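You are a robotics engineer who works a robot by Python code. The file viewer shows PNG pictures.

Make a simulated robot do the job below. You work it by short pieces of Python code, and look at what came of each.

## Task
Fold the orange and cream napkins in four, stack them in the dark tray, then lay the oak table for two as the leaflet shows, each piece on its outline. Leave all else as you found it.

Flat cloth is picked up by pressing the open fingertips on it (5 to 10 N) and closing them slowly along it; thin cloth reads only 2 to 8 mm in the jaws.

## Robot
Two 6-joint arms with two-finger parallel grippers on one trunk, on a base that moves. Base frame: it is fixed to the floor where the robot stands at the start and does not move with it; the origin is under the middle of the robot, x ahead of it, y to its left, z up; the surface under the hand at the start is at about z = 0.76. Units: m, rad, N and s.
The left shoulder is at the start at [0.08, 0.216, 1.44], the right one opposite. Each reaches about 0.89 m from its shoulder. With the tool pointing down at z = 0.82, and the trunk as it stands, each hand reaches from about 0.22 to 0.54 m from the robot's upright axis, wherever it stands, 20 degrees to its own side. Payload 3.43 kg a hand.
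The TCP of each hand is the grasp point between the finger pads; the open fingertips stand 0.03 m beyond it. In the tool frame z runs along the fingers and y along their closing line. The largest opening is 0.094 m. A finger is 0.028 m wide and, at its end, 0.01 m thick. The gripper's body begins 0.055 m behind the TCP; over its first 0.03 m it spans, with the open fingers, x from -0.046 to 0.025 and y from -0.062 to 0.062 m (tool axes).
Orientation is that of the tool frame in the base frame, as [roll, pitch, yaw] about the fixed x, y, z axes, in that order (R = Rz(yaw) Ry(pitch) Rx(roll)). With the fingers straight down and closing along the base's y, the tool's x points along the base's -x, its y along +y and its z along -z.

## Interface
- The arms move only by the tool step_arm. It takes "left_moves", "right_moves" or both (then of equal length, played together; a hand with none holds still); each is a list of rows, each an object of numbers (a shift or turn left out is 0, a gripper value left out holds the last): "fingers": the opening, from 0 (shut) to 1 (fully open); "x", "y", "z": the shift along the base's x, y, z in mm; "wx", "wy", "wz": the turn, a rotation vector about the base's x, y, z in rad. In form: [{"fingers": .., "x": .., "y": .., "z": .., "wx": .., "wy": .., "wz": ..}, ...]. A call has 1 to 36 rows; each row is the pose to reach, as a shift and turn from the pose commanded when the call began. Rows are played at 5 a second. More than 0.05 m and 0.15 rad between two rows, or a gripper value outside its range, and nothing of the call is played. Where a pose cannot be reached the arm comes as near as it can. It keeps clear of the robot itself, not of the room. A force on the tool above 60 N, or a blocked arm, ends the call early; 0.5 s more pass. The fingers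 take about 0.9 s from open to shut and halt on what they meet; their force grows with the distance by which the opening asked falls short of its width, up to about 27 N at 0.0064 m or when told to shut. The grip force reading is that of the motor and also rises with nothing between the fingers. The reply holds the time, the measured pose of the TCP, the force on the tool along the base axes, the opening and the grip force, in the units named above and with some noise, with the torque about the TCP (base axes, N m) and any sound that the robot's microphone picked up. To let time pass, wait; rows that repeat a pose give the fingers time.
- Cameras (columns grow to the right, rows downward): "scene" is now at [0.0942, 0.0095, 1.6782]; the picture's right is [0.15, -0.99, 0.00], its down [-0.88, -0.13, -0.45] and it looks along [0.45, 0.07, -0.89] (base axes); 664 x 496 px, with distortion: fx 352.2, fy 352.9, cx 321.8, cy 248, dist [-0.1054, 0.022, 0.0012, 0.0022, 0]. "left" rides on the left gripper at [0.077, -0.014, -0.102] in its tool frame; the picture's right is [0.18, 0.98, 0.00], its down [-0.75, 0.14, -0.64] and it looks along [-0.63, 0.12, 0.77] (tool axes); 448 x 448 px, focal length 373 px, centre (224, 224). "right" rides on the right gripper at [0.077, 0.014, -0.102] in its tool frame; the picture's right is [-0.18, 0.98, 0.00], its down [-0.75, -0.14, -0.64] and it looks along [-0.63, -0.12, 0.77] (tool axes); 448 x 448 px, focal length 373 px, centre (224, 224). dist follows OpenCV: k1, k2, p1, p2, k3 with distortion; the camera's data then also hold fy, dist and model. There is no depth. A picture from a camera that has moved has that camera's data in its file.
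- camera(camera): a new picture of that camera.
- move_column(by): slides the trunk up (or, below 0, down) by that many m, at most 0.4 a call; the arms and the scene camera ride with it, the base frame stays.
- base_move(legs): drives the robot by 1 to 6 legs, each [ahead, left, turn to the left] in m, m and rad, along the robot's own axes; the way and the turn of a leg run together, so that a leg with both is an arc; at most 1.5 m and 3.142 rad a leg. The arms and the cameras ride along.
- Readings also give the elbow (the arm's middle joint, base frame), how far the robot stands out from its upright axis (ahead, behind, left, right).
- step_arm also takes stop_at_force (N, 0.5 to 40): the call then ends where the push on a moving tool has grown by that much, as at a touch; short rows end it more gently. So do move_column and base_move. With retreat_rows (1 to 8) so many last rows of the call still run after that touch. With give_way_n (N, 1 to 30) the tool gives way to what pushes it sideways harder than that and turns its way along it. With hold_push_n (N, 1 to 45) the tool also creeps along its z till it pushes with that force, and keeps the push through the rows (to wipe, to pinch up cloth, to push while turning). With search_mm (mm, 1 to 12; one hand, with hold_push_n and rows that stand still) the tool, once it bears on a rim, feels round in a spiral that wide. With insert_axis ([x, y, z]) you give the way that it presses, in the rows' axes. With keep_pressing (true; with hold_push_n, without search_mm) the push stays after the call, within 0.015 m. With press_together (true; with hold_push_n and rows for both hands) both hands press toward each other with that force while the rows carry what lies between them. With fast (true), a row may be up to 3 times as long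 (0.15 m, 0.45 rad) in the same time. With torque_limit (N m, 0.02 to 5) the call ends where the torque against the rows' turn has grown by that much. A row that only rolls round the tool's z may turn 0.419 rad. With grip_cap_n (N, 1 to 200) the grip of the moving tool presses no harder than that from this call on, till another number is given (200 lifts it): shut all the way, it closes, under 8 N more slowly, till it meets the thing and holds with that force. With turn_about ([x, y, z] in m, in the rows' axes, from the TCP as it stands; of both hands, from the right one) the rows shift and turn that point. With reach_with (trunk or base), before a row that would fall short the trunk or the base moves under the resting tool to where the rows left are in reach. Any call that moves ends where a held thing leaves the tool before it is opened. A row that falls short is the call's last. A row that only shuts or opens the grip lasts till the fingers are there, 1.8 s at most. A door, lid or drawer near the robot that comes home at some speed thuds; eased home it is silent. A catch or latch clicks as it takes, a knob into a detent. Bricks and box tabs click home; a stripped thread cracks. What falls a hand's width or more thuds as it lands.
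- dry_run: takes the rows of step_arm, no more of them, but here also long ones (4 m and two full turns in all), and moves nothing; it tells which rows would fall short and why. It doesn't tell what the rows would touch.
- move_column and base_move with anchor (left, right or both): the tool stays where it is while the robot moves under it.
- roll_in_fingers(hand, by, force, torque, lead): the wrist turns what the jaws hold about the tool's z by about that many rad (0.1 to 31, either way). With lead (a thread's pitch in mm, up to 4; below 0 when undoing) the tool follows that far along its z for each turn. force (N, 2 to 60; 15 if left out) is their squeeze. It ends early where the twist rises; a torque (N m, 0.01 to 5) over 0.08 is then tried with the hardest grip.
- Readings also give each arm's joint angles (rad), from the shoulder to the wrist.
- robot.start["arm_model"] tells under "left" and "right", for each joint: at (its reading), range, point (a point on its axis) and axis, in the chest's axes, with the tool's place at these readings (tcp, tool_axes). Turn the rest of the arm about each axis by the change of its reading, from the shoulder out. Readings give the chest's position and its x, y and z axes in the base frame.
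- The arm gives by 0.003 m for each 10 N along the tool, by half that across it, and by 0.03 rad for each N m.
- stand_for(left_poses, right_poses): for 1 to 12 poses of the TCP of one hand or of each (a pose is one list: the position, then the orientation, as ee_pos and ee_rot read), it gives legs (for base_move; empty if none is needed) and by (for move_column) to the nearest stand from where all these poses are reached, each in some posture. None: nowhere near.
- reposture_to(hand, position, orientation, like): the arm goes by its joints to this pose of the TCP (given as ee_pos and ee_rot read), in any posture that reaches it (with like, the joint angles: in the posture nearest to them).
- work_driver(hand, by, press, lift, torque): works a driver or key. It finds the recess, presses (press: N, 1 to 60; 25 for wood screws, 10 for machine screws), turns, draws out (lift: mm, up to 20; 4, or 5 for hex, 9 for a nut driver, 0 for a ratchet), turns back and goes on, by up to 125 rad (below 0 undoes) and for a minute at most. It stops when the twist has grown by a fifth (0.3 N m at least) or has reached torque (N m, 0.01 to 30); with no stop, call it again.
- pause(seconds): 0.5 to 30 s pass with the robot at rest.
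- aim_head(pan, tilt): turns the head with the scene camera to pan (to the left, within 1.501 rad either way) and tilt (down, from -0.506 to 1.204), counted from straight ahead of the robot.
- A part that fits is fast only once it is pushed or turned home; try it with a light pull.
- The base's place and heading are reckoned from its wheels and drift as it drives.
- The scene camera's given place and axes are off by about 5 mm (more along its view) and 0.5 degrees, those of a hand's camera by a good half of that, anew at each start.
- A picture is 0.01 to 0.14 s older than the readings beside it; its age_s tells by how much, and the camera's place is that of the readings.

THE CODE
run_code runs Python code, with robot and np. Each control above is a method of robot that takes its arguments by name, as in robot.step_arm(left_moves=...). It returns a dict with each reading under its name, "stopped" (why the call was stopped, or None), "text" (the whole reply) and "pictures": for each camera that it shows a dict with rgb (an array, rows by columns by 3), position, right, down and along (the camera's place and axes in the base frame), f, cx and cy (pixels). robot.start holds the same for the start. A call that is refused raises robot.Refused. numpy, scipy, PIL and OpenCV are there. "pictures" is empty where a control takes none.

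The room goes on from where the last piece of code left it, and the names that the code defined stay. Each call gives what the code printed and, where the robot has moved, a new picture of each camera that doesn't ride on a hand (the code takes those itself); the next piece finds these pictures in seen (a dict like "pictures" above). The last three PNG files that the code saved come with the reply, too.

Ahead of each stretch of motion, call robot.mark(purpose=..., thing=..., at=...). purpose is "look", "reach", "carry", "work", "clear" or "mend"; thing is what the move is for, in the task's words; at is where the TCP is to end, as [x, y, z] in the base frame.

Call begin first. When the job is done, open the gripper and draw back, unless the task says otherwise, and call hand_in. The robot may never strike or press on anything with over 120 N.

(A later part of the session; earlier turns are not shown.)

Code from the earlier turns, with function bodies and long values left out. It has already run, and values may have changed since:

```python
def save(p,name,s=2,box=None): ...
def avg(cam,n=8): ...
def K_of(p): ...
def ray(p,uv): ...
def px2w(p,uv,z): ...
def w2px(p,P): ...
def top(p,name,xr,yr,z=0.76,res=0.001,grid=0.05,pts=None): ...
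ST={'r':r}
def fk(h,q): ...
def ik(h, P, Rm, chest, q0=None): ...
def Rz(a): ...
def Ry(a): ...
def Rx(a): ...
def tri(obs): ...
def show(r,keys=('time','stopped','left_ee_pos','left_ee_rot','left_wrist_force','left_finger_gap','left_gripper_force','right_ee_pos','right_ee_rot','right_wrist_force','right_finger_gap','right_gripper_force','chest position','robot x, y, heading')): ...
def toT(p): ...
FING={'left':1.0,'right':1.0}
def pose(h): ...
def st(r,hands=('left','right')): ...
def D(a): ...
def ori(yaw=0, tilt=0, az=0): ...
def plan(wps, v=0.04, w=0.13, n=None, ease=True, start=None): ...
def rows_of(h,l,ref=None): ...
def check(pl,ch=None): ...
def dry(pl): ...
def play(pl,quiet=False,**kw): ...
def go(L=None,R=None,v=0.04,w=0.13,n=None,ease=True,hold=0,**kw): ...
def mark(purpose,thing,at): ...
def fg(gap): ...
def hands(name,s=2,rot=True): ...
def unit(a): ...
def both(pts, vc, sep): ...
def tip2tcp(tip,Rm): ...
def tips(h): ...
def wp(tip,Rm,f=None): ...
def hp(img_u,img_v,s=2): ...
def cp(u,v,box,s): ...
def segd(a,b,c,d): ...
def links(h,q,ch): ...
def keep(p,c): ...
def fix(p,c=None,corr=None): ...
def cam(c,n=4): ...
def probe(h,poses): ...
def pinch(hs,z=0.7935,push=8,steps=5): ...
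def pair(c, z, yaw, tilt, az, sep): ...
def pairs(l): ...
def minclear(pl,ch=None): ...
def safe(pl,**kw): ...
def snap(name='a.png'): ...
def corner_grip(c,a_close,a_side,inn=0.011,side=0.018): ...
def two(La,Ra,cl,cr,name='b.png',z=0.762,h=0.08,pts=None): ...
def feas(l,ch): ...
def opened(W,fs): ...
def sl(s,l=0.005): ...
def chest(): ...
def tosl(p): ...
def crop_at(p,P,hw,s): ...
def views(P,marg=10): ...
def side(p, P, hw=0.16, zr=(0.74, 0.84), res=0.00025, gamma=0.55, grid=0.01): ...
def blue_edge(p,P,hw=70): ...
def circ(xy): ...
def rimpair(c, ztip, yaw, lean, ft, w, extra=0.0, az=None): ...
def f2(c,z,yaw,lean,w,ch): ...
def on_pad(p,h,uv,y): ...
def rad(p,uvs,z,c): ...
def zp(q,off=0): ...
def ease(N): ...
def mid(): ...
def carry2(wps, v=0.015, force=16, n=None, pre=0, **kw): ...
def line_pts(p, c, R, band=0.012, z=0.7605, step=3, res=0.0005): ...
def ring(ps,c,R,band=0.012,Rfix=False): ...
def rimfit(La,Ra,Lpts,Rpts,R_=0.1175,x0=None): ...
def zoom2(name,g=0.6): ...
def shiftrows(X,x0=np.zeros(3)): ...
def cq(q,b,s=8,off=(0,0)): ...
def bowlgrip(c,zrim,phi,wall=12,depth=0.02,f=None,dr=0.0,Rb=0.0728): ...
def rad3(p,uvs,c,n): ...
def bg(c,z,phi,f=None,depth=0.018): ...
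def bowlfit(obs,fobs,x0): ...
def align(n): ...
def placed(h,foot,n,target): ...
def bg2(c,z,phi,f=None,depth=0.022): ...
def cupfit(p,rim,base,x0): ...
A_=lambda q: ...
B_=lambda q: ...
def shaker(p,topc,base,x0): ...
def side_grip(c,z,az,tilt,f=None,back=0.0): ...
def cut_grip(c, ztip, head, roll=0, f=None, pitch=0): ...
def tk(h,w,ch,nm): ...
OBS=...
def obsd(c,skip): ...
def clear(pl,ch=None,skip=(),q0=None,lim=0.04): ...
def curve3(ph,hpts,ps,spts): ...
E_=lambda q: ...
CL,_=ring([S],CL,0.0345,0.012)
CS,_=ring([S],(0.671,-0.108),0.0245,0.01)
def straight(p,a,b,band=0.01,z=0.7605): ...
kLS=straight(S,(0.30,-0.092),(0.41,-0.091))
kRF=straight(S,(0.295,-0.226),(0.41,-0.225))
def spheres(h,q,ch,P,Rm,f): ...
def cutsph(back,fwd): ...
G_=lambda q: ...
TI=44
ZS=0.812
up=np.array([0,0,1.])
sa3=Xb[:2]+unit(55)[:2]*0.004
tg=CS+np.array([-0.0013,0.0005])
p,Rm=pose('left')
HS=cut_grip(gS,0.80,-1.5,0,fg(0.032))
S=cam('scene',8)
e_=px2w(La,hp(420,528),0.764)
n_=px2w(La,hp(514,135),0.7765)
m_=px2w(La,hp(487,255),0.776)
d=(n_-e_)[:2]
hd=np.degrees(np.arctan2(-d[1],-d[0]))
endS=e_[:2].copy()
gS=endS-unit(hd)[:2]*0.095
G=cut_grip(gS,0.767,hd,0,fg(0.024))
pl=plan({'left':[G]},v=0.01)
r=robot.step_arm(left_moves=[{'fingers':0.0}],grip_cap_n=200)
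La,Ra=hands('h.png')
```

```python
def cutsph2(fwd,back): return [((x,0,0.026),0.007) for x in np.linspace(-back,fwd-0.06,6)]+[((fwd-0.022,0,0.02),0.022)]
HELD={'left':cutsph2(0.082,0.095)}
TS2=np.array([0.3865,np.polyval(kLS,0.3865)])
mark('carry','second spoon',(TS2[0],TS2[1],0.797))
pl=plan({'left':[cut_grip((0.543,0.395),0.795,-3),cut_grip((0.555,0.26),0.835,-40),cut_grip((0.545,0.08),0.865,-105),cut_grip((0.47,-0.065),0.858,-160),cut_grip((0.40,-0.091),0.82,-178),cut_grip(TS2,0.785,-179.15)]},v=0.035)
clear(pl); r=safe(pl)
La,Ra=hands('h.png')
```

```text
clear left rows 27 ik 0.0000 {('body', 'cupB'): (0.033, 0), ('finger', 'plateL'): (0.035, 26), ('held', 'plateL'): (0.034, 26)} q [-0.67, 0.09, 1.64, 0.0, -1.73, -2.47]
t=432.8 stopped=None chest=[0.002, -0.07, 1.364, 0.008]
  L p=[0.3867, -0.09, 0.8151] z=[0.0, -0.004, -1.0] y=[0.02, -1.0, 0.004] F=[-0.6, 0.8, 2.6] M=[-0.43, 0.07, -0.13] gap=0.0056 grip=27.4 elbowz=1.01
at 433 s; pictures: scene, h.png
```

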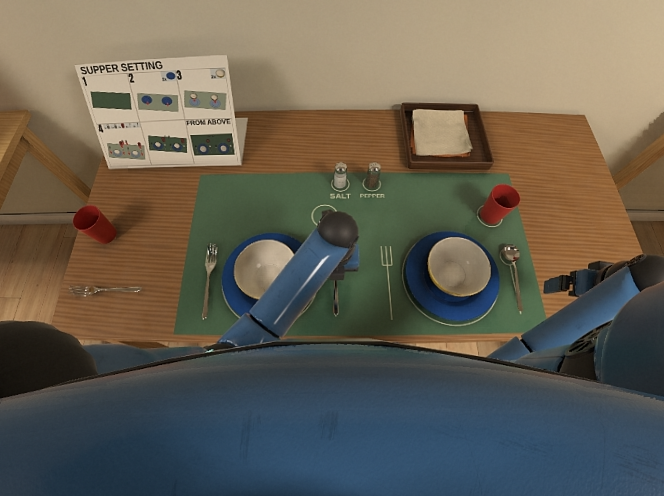

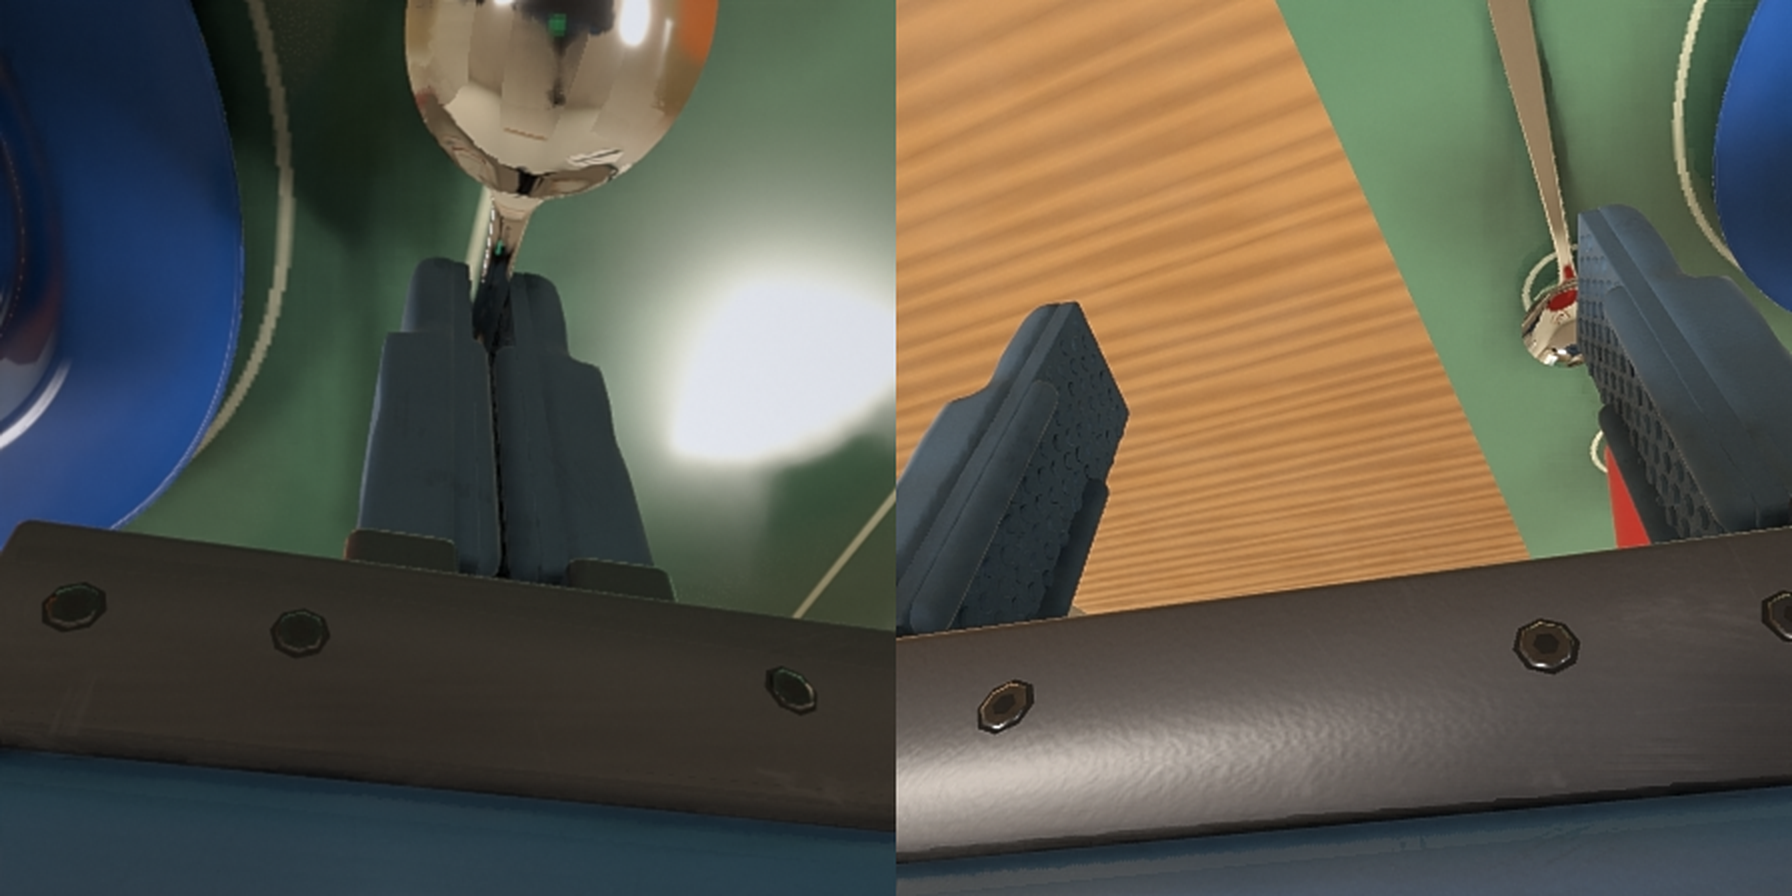

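```python
ln=px2w(La,np.array([hp(484,205),hp(473,270)]),0.7605); dv=(ln[:,1]-np.polyval(kLS,ln[:,0])).mean(); print(ln,dv)
W=cut_grip(TS2+np.array([0,dv*0.6]),0.7668,-179.15); r=go(L=[W],v=0.006)
p,Rm=pose('left'); mark('clear','second spoon',p+up*0.04)
r=robot.step_arm(left_moves=[{'fingers':fg(0.013)},{'fingers':fg(0.02)},{'fingers':fg(0.024)}]); FING['left']=fg(0.024); ST['r']=r; HELD={}
gF=np.array([0.347,0.495]); HF=cut_grip(gF,0.80,-86.2,0,fg(0.032))
pl=plan({'left':[(p+up*0.045,Rm,None),wp((0.41,-0.03,0.868),ori(-168,10,-15),None),wp((0.42,0.17,0.87),ori(-136,10,10),None),wp((0.365,0.42,0.835),ori(-95,3,40),fg(0.03)),HF]},v=0.04)
mark('reach','second fork',(gF[0],gF[1],0.795))
clear(pl); r=safe(pl)
La,Ra=hands('h.png')
S=cam('scene',8); save(S,'s.png',8,(290,225,410,335))
```

```text
[[ 0.40327078 -0.09117243  0.7605    ]
 [ 0.38798563 -0.09229016  0.7605    ]] -0.0014378187279295088
t=433.9 stopped=None chest=[0.002, -0.07, 1.364, 0.008]
  L p=[0.3873, -0.0916, 0.7973] z=[-0.002, 0.006, -1.0] y=[0.011, -1.0, -0.006] F=[-0.4, 1.3, 3.4] M=[-0.35, 0.07, 0.05] gap=0.0056 grip=27.1 elbowz=1.01
clear left rows 18 ik 0.0000 {('finger', 'plateL'): (0.023, 0), ('finger', 'bowlL'): (0.03, 4)} q [0.91, 0.23, 1.5, -0.0, -1.73, -2.42]
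t=439.6 stopped=None chest=[0.001, -0.07, 1.364, 0.008]
  L p=[0.3459, 0.4948, 0.8303] z=[-0.0, -0.0, -1.0] y=[0.998, 0.067, -0.0] F=[-0.0, -0.4, 2.7] M=[0.07, 0.0, 0.08] gap=0.0305 grip=0.0 elbowz=1.02
at 440 s; pictures: scene, h.png, s.png
```

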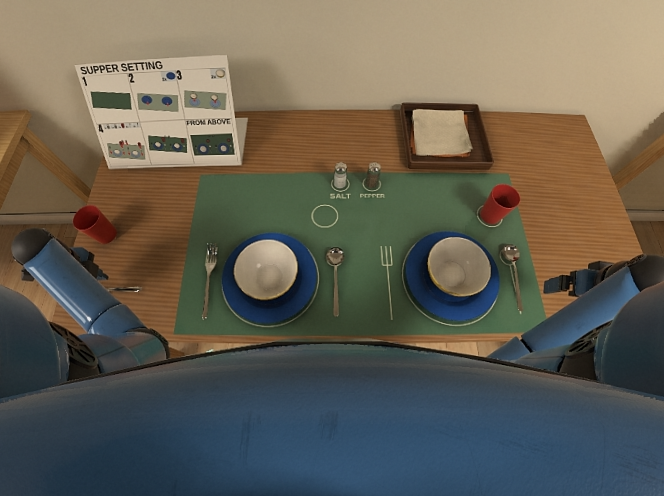

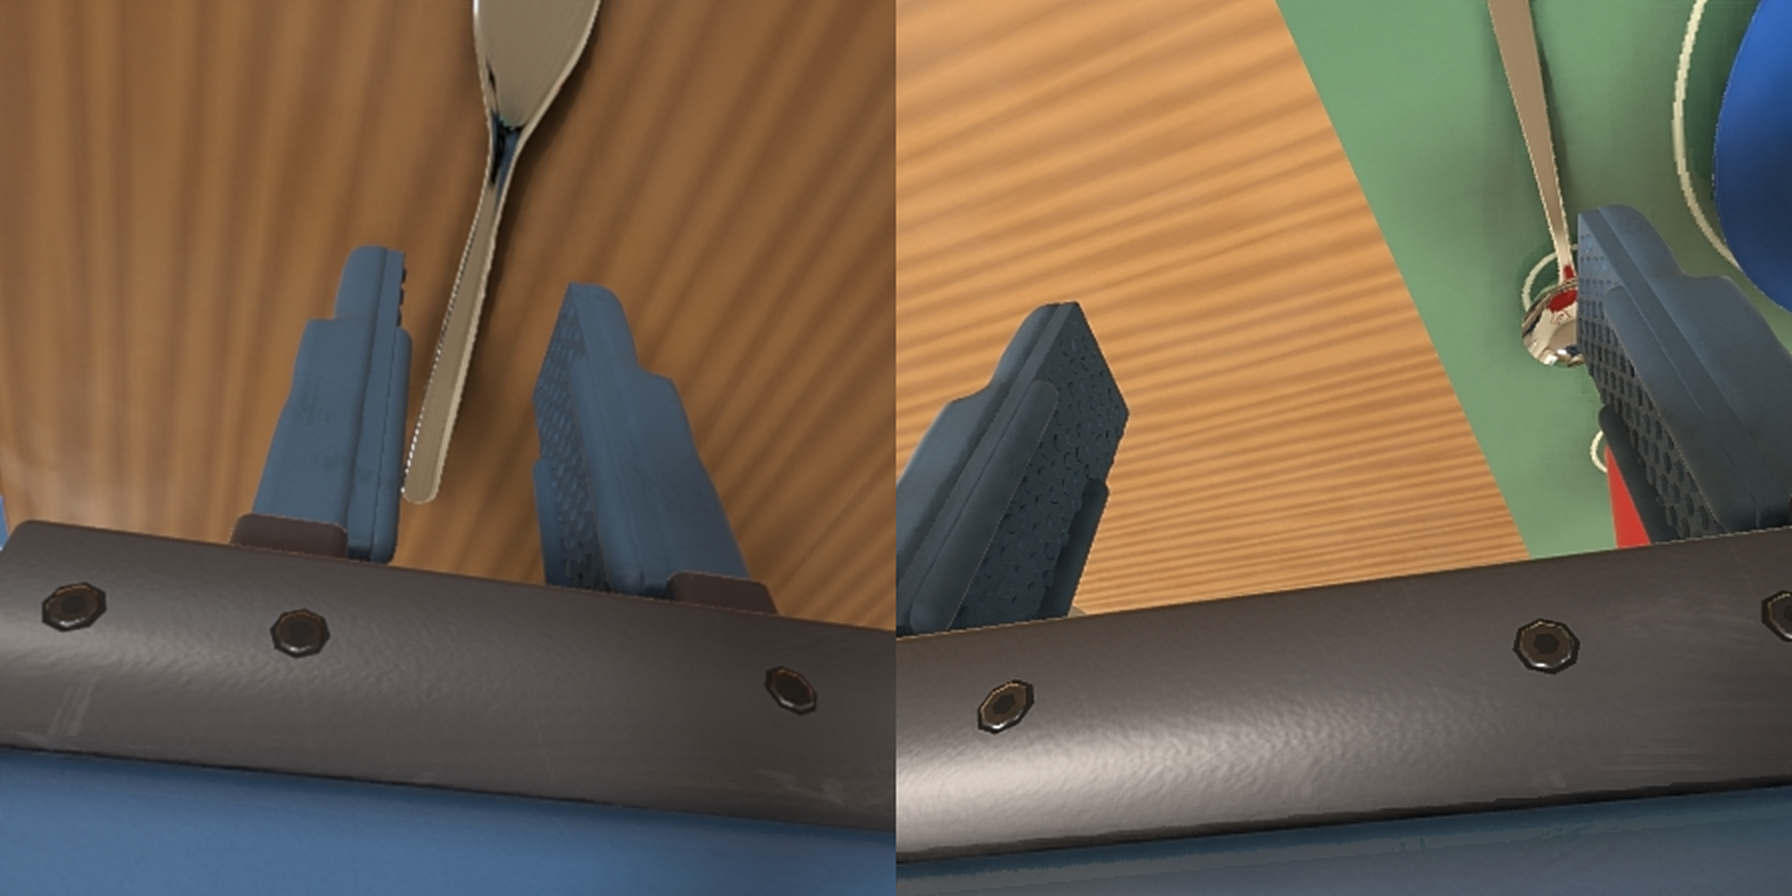

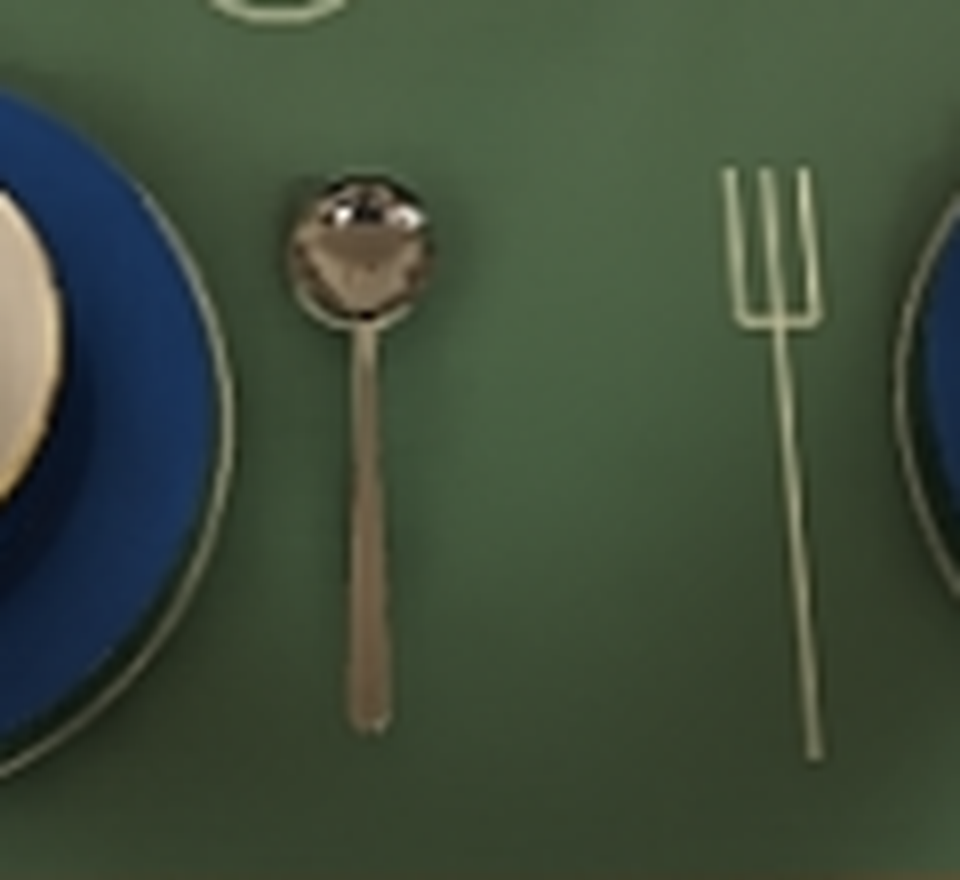

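```python
e_=px2w(La,hp(419,503),0.764); n_=px2w(La,hp(505,150),0.774); h_=px2w(La,hp(537,5),0.767); print(e_,n_,h_)
d=(h_-e_)[:2]; hd=np.degrees(np.arctan2(-d[1],-d[0])); print('hand yaw',hd)
gF=e_[:2]-unit(hd)[:2]*0.088; print(gF)
G=cut_grip(gF,0.765,hd,0,fg(0.024))
pl=plan({'left':[G]},v=0.01); clear(pl); r=safe(pl)
r=robot.step_arm(left_moves=[{'fingers':0.0}],grip_cap_n=200); FING['left']=0; st(r,('left',))
HELD={'left':cutsph2(0.105,0.088)}
TF2=np.array([0.3725,np.polyval(kRF,0.3725)-0.0007])
pl=plan({'left':[cut_grip(gF+np.array([0.005,-0.02]),0.795,hd-2),cut_grip((0.42,0.30),0.85,-112),cut_grip((0.47,0.08),0.872,-145),cut_grip((0.43,-0.14),0.858,-172),cut_grip((0.382,-0.222),0.818,-179),cut_grip(TF2,0.783,-179.1)]},v=0.035)
clear(pl); dry(pl); dry({'left':pl['left'][::2]+[cut_grip(TF2,0.7648,-179.1,0,0)]})
La,Ra=hands('h.png')
```

```text
[0.3544975  0.40913935 0.764     ] [0.34678969 0.5221819  0.774     ] [0.34567417 0.54775048 0.767     ]
hand yaw -86.35773629213996
[0.34890715 0.4969616 ]
clear left rows 5 ik 0.0000 {} q [0.91, 0.24, 1.38, -0.0, -1.62, -2.42]
t=441.0 stopped=None chest=[0.002, -0.07, 1.364, 0.008]
  L p=[0.3497, 0.4971, 0.7944] z=[-0.002, 0.005, -1.0] y=[0.998, 0.067, -0.002] F=[-1.3, 0.2, 3.7] M=[-0.07, -0.01, -0.08] gap=0.0245 grip=0.0 elbowz=1.02
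t=442.0 stopped=None chest=[0.002, -0.07, 1.364, 0.008]
  L p=[0.3499, 0.4971, 0.7953] z=[-0.002, 0.005, -1.0] y=[0.998, 0.058, -0.002] F=[-1.8, -0.3, 3.0] M=[-0.07, -0.07, -0.09] gap=0.0070 grip=26.7 elbowz=1.02
clear left rows 25 ik 0.0000 {('held', 'bowlL'): (0.024, 9), ('finger', 'bowlL'): (0.036, 14), ('finger', 'plateR'): (0.03, 24), ('held', 'plateR'): (0.032, 24)} q [-0.91, 0.34, 1.3, 0.0, -1.64, -2.22]
every row is in reach
every row is in reach
at 442 s; pictures: scene, h.png
```

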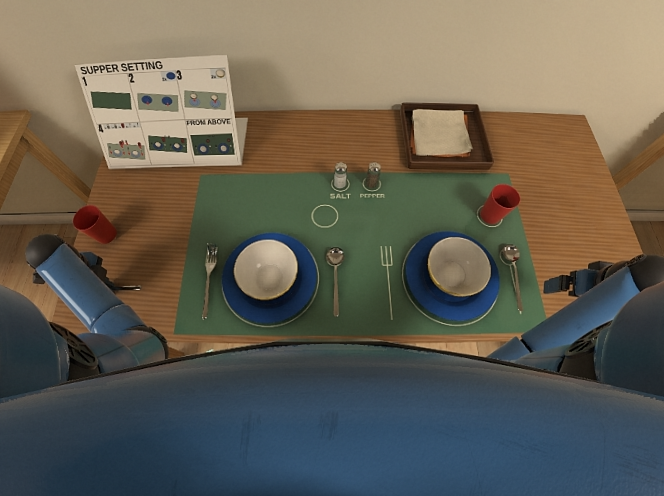

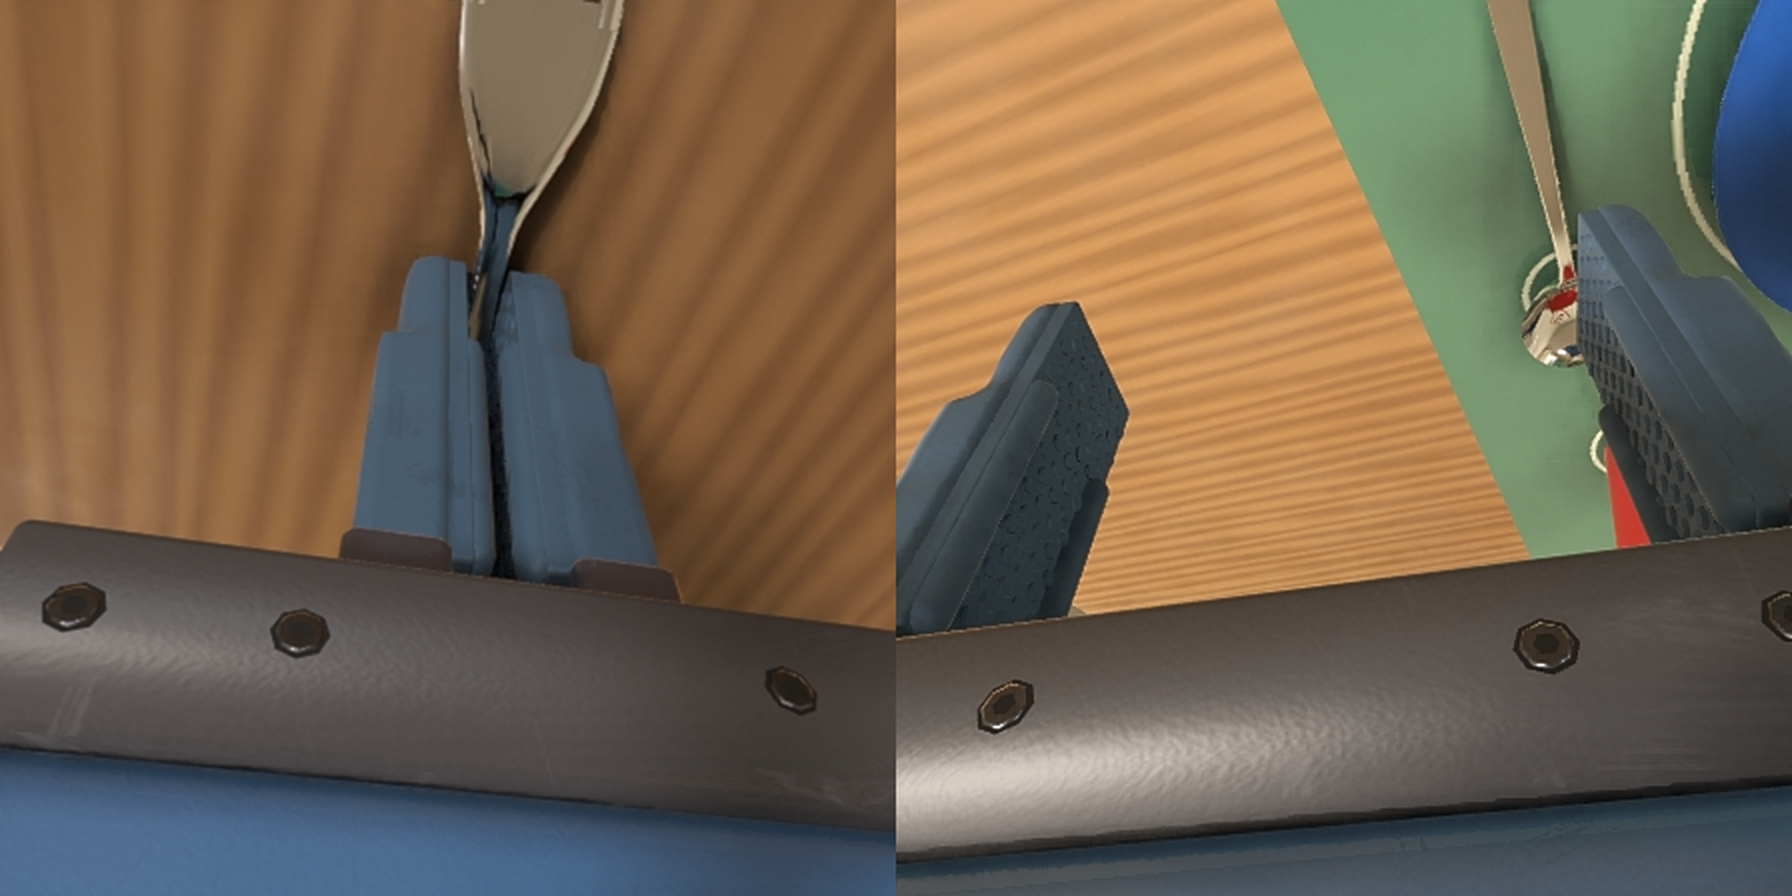

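```python
mark('carry','second fork',(TF2[0],TF2[1],0.795))
r=safe(pl)
La,Ra=hands('h.png')
```

```text
t=447.5 stopped=None chest=[0.002, -0.07, 1.364, 0.008]
  L p=[0.3724, -0.226, 0.8124] z=[-0.005, -0.004, -1.0] y=[0.024, -1.0, 0.004] F=[-1.8, -1.0, 3.1] M=[-0.01, -0.16, -0.12] gap=0.0070 grip=26.9 elbowz=1.03
at 447 s; pictures: scene, h.png
```

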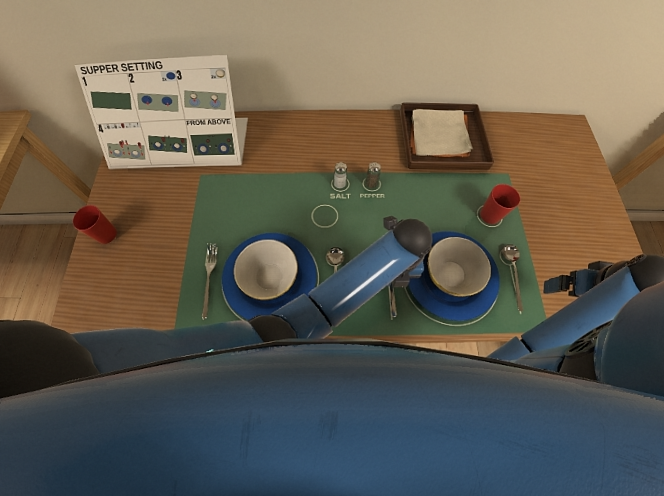

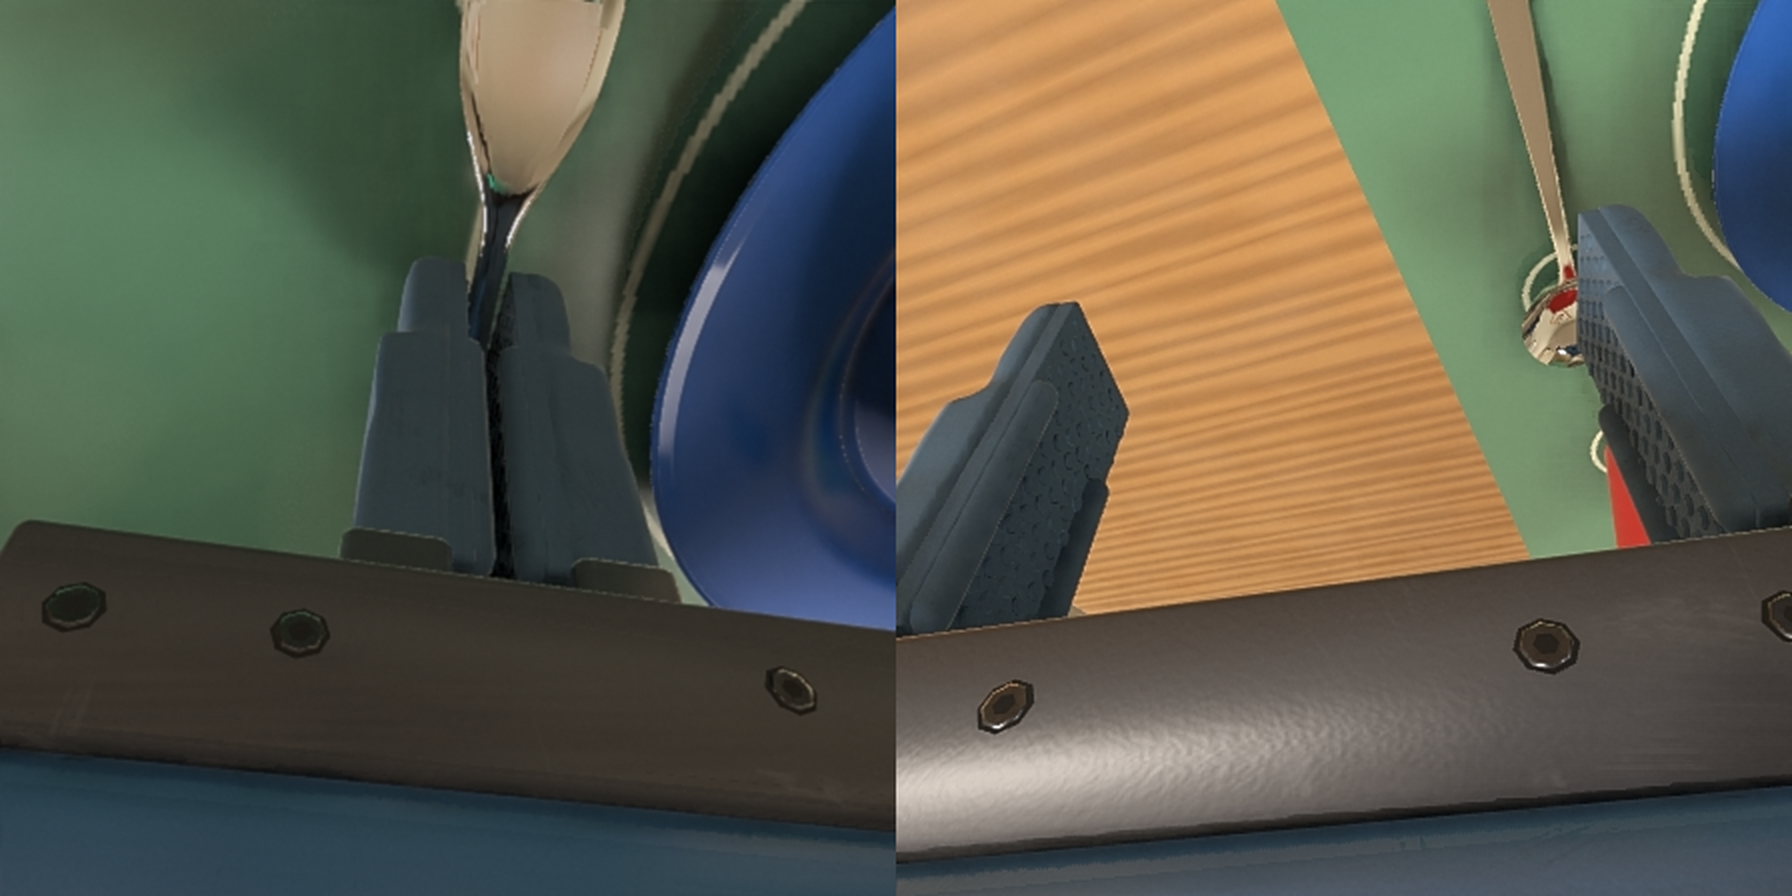

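```python
W=cut_grip(TF2+np.array([0,-0.0008]),0.7652,-179.1); r=go(L=[W],v=0.006)
p,Rm=pose('left'); mark('clear','second fork',p+up*0.04)
r=robot.step_arm(left_moves=[{'fingers':fg(0.013)},{'fingers':fg(0.02)},{'fingers':fg(0.024)}]); FING['left']=fg(0.024); ST['r']=r; HELD={}
cB2=np.array([0.509,0.549]); HC=cut_grip(cB2,0.885,-100,0,1.0)
pl=plan({'left':[(p+up*0.04,Rm,None),cut_grip((0.43,-0.15),0.85,-172,0,0.35),cut_grip((0.51,0.10),0.882,-145,0,0.65),cut_grip((0.515,0.42),0.893,-110,0,1.0),HC]},v=0.045)
mark('reach','second red cup',(cB2[0],cB2[1],0.835))
clear(pl); r=safe(pl)
La,Ra=hands('h.png')
S=cam('scene',8); save(S,'s.png',8,(290,225,410,335))
```

```text
t=448.5 stopped=None chest=[0.002, -0.07, 1.364, 0.008]
  L p=[0.3723, -0.2266, 0.7956] z=[0.003, -0.004, -1.0] y=[0.015, -1.0, 0.004] F=[-1.4, -0.1, 3.4] M=[-0.23, -0.06, 0.02] gap=0.0070 grip=27.1 elbowz=1.03
clear left rows 23 ik 0.0000 {('body', 'bowlR'): (0.038, 0), ('finger', 'plateR'): (0.017, 0), ('finger', 'cupB'): (0.027, 22)} q [0.75, 0.73, 0.96, -0.0, -1.69, -2.5]
t=454.9 stopped=None chest=[0.002, -0.07, 1.364, 0.008]
  L p=[0.5089, 0.5491, 0.915] z=[-0.003, 0.003, -1.0] y=[0.984, -0.176, -0.004] F=[0.5, -1.5, 1.6] M=[0.11, -0.04, -0.18] gap=0.0940 grip=0.1 elbowz=1.12
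at 455 s; pictures: scene, h.png, s.png
```

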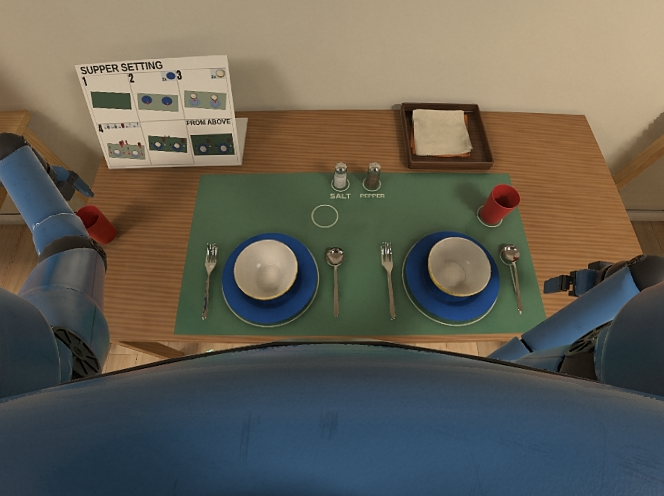

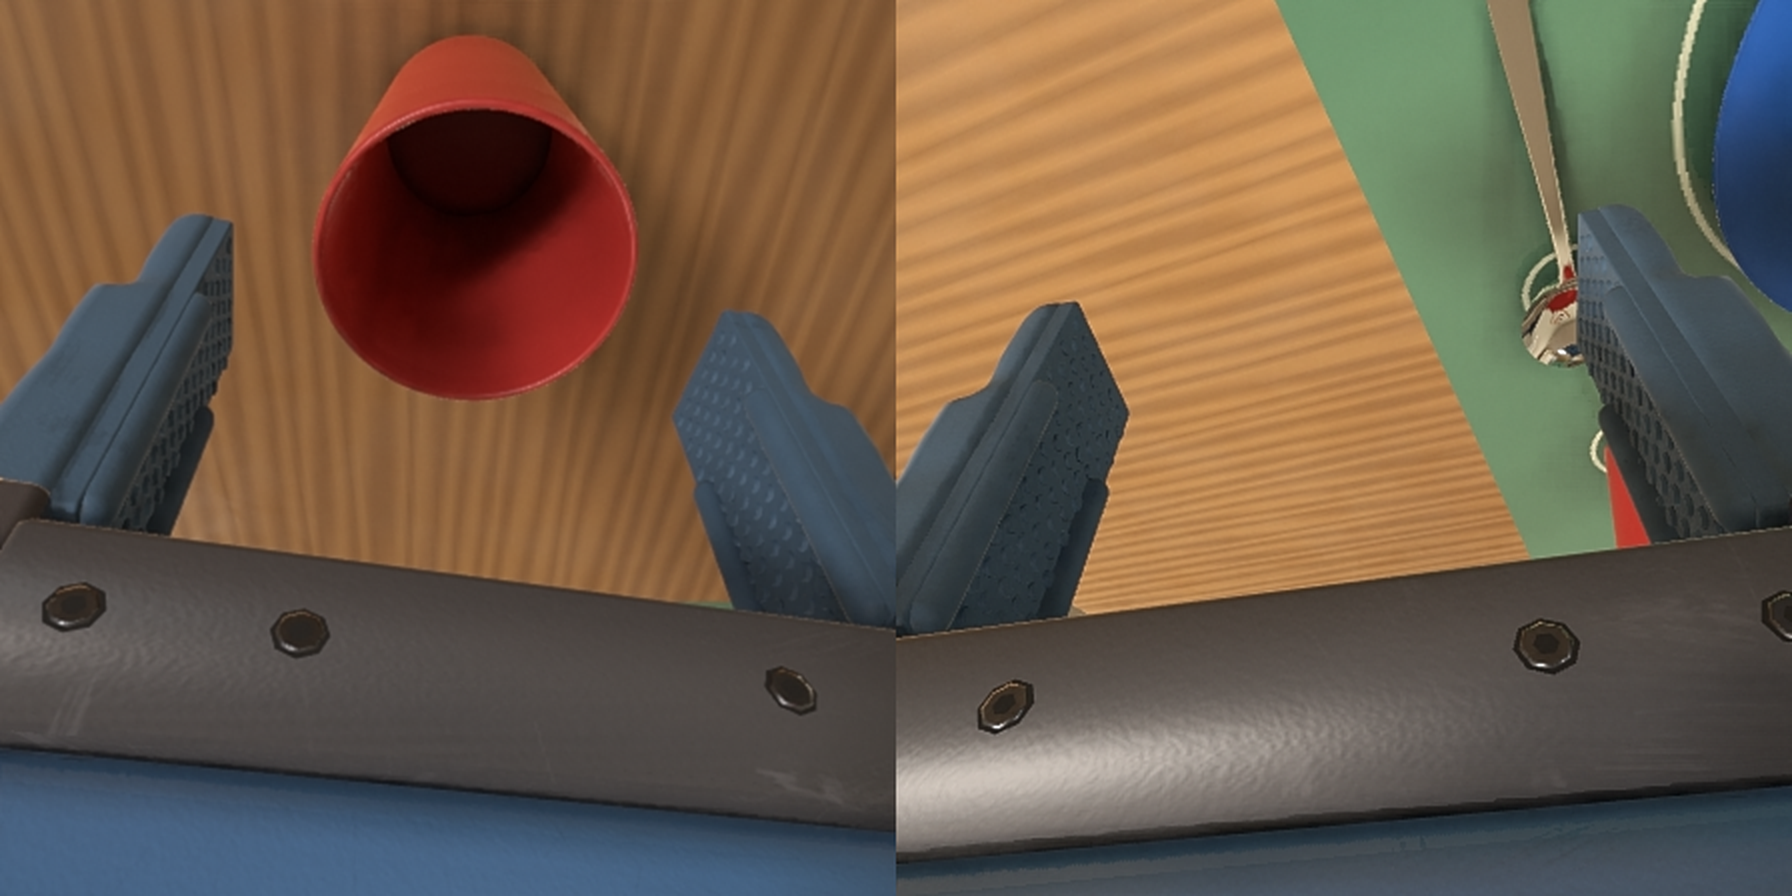

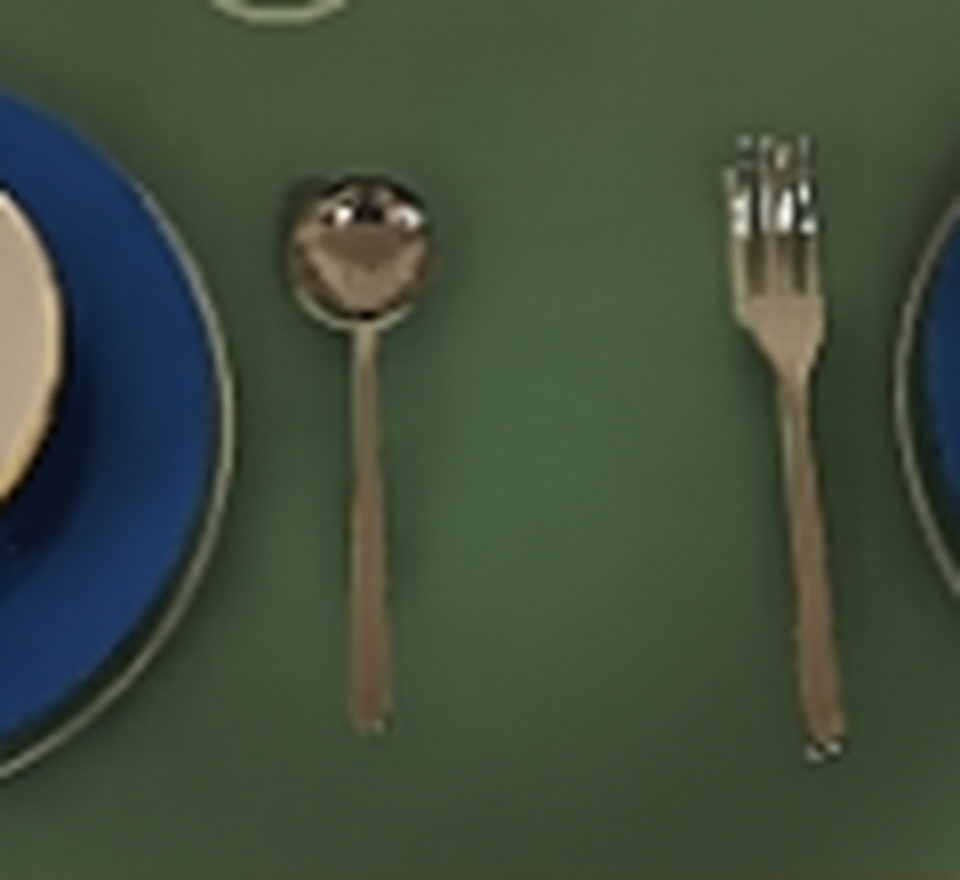

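```python
rim=[hp(*q) for q in [(470,102),(400,120),(345,168),(316,245),(332,325),(385,379),(465,400),(550,382),(612,328),(637,245),(615,170),(555,117)]]
base=[hp(*q) for q in [(410,63),(435,43),(470,35),(505,42),(530,60)]]
c=cupfit(La,rim,base,[0.509,0.549,0.86,0.038,0.029]); print(circ(px2w(La,np.array(rim),0.860)[:,:2]))
cB3=(c[:2]+circ(px2w(La,np.array(rim),0.860)[:,:2])[0][:2])/2
G=cut_grip(cB3,0.815,-100,0,1.0)
pl=plan({'left':[cut_grip(cB3,0.865,-100,0,1.0),G]},v=0.018); clear(pl,skip=('cupB',)); r=safe(pl)
if r:
    r=robot.step_arm(left_moves=[{'fingers':0.0}],grip_cap_n=12); FING['left']=0; st(r,('left',))
La,Ra=hands('h.png')
```

```text
cup [0.511  0.5502 0.8626 0.036  0.0279] 0.6
(array([0.51094106, 0.54893471, 0.03658285]), np.float64(0.0002597867269387537))
clear left rows 5 ik 0.0000 {} q [0.74, 0.78, 0.64, -0.0, -1.42, -2.5]
t=456.2 stopped=None chest=[0.002, -0.07, 1.364, 0.008]
  L p=[0.5111, 0.5495, 0.8452] z=[-0.003, 0.004, -1.0] y=[0.984, -0.176, -0.004] F=[-0.7, -0.2, 3.5] M=[-0.09, -0.12, -0.02] gap=0.0940 grip=0.1 elbowz=1.13
t=457.9 stopped=None chest=[0.002, -0.07, 1.364, 0.008]
  L p=[0.511, 0.5501, 0.8449] z=[-0.004, -0.004, -1.0] y=[0.984, -0.176, -0.004] F=[-0.2, -0.3, 3.0] M=[-0.08, -0.02, 0.02] gap=0.0741 grip=10.7 elbowz=1.14
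at 458 s; pictures: scene, h.png
```

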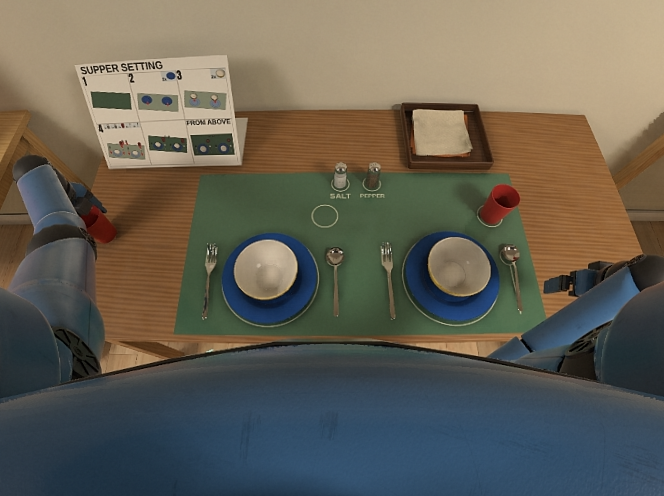

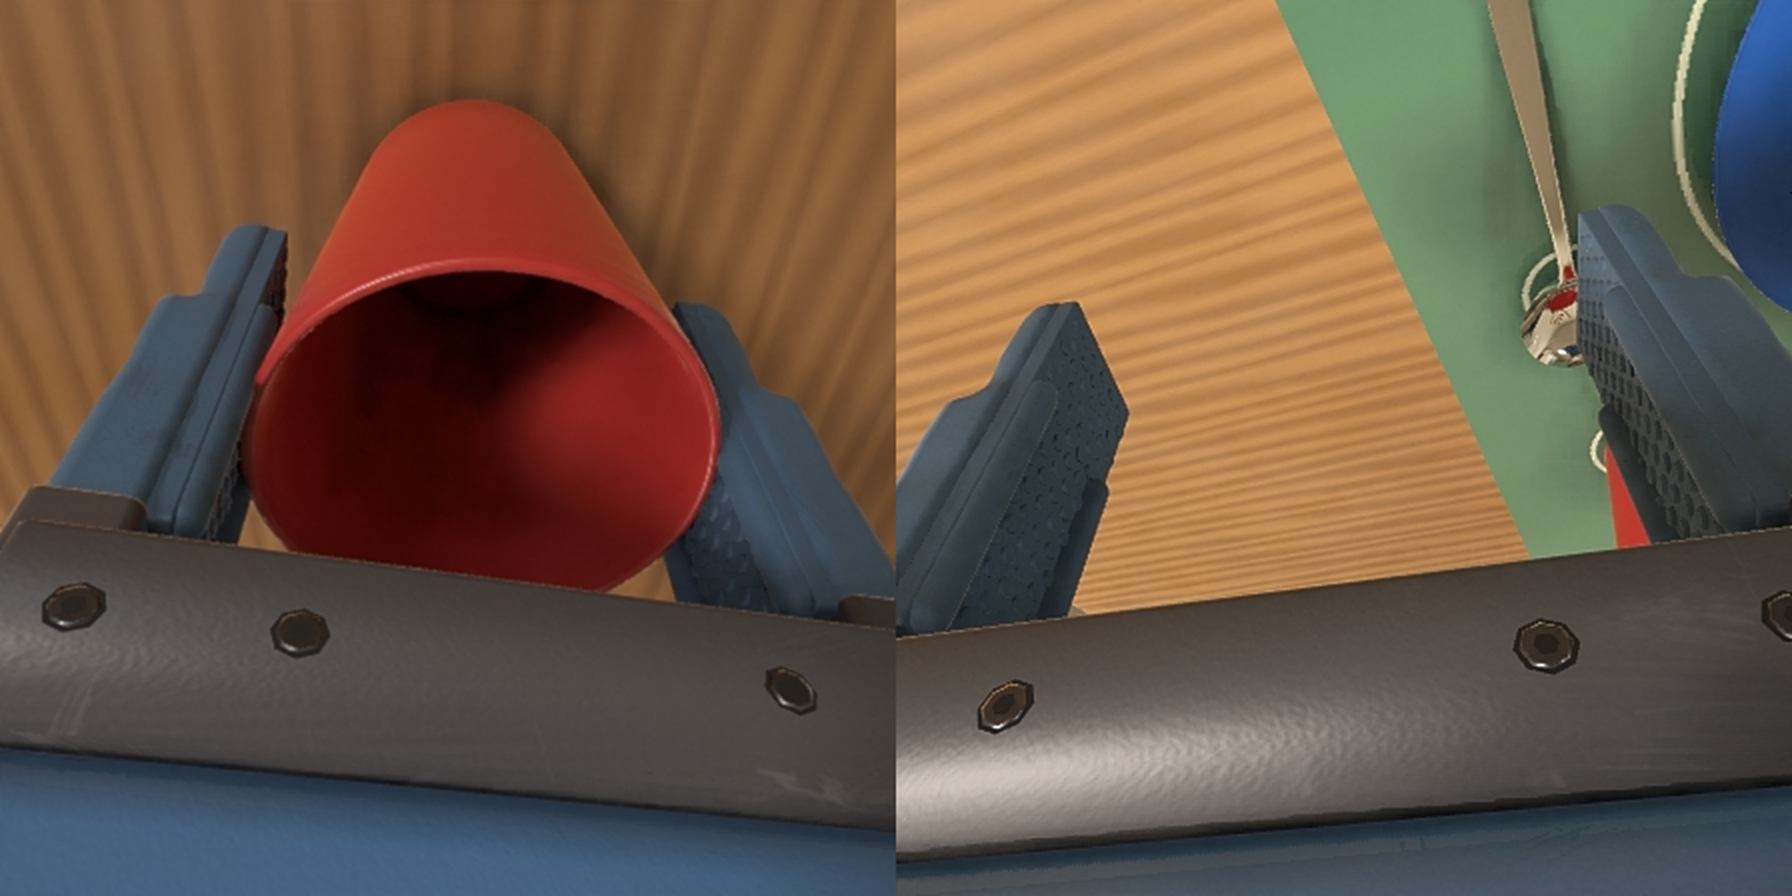

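```python
HELD={'left':[((0,0,z),0.033) for z in (0.0,0.03,0.052)]}
mark('carry','second red cup',(CL[0],CL[1],0.845))
pl=plan({'left':[cut_grip(cB3+np.array([0.005,-0.025]),0.843,-100),cut_grip((0.56,0.30),0.856,-96),cut_grip((0.572,0.02),0.848,-91),cut_grip(CL,0.827,-90)]},v=0.035)
clear(pl,skip=('cupB',)); r=safe(pl)
La,Ra=hands('h.png')
```

```text
clear left rows 20 ik 0.0000 {} q [-0.41, 0.52, 1.15, 0.0, -1.67, -1.16]
t=462.4 stopped=None chest=[0.002, -0.07, 1.364, 0.008]
  L p=[0.5678, -0.0641, 0.8564] z=[-0.0, 0.009, -1.0] y=[1.0, 0.001, -0.0] F=[-2.2, 0.9, 2.5] M=[-0.27, -0.33, 0.01] gap=0.0740 grip=9.9 elbowz=1.07
at 462 s; pictures: scene, h.png
```

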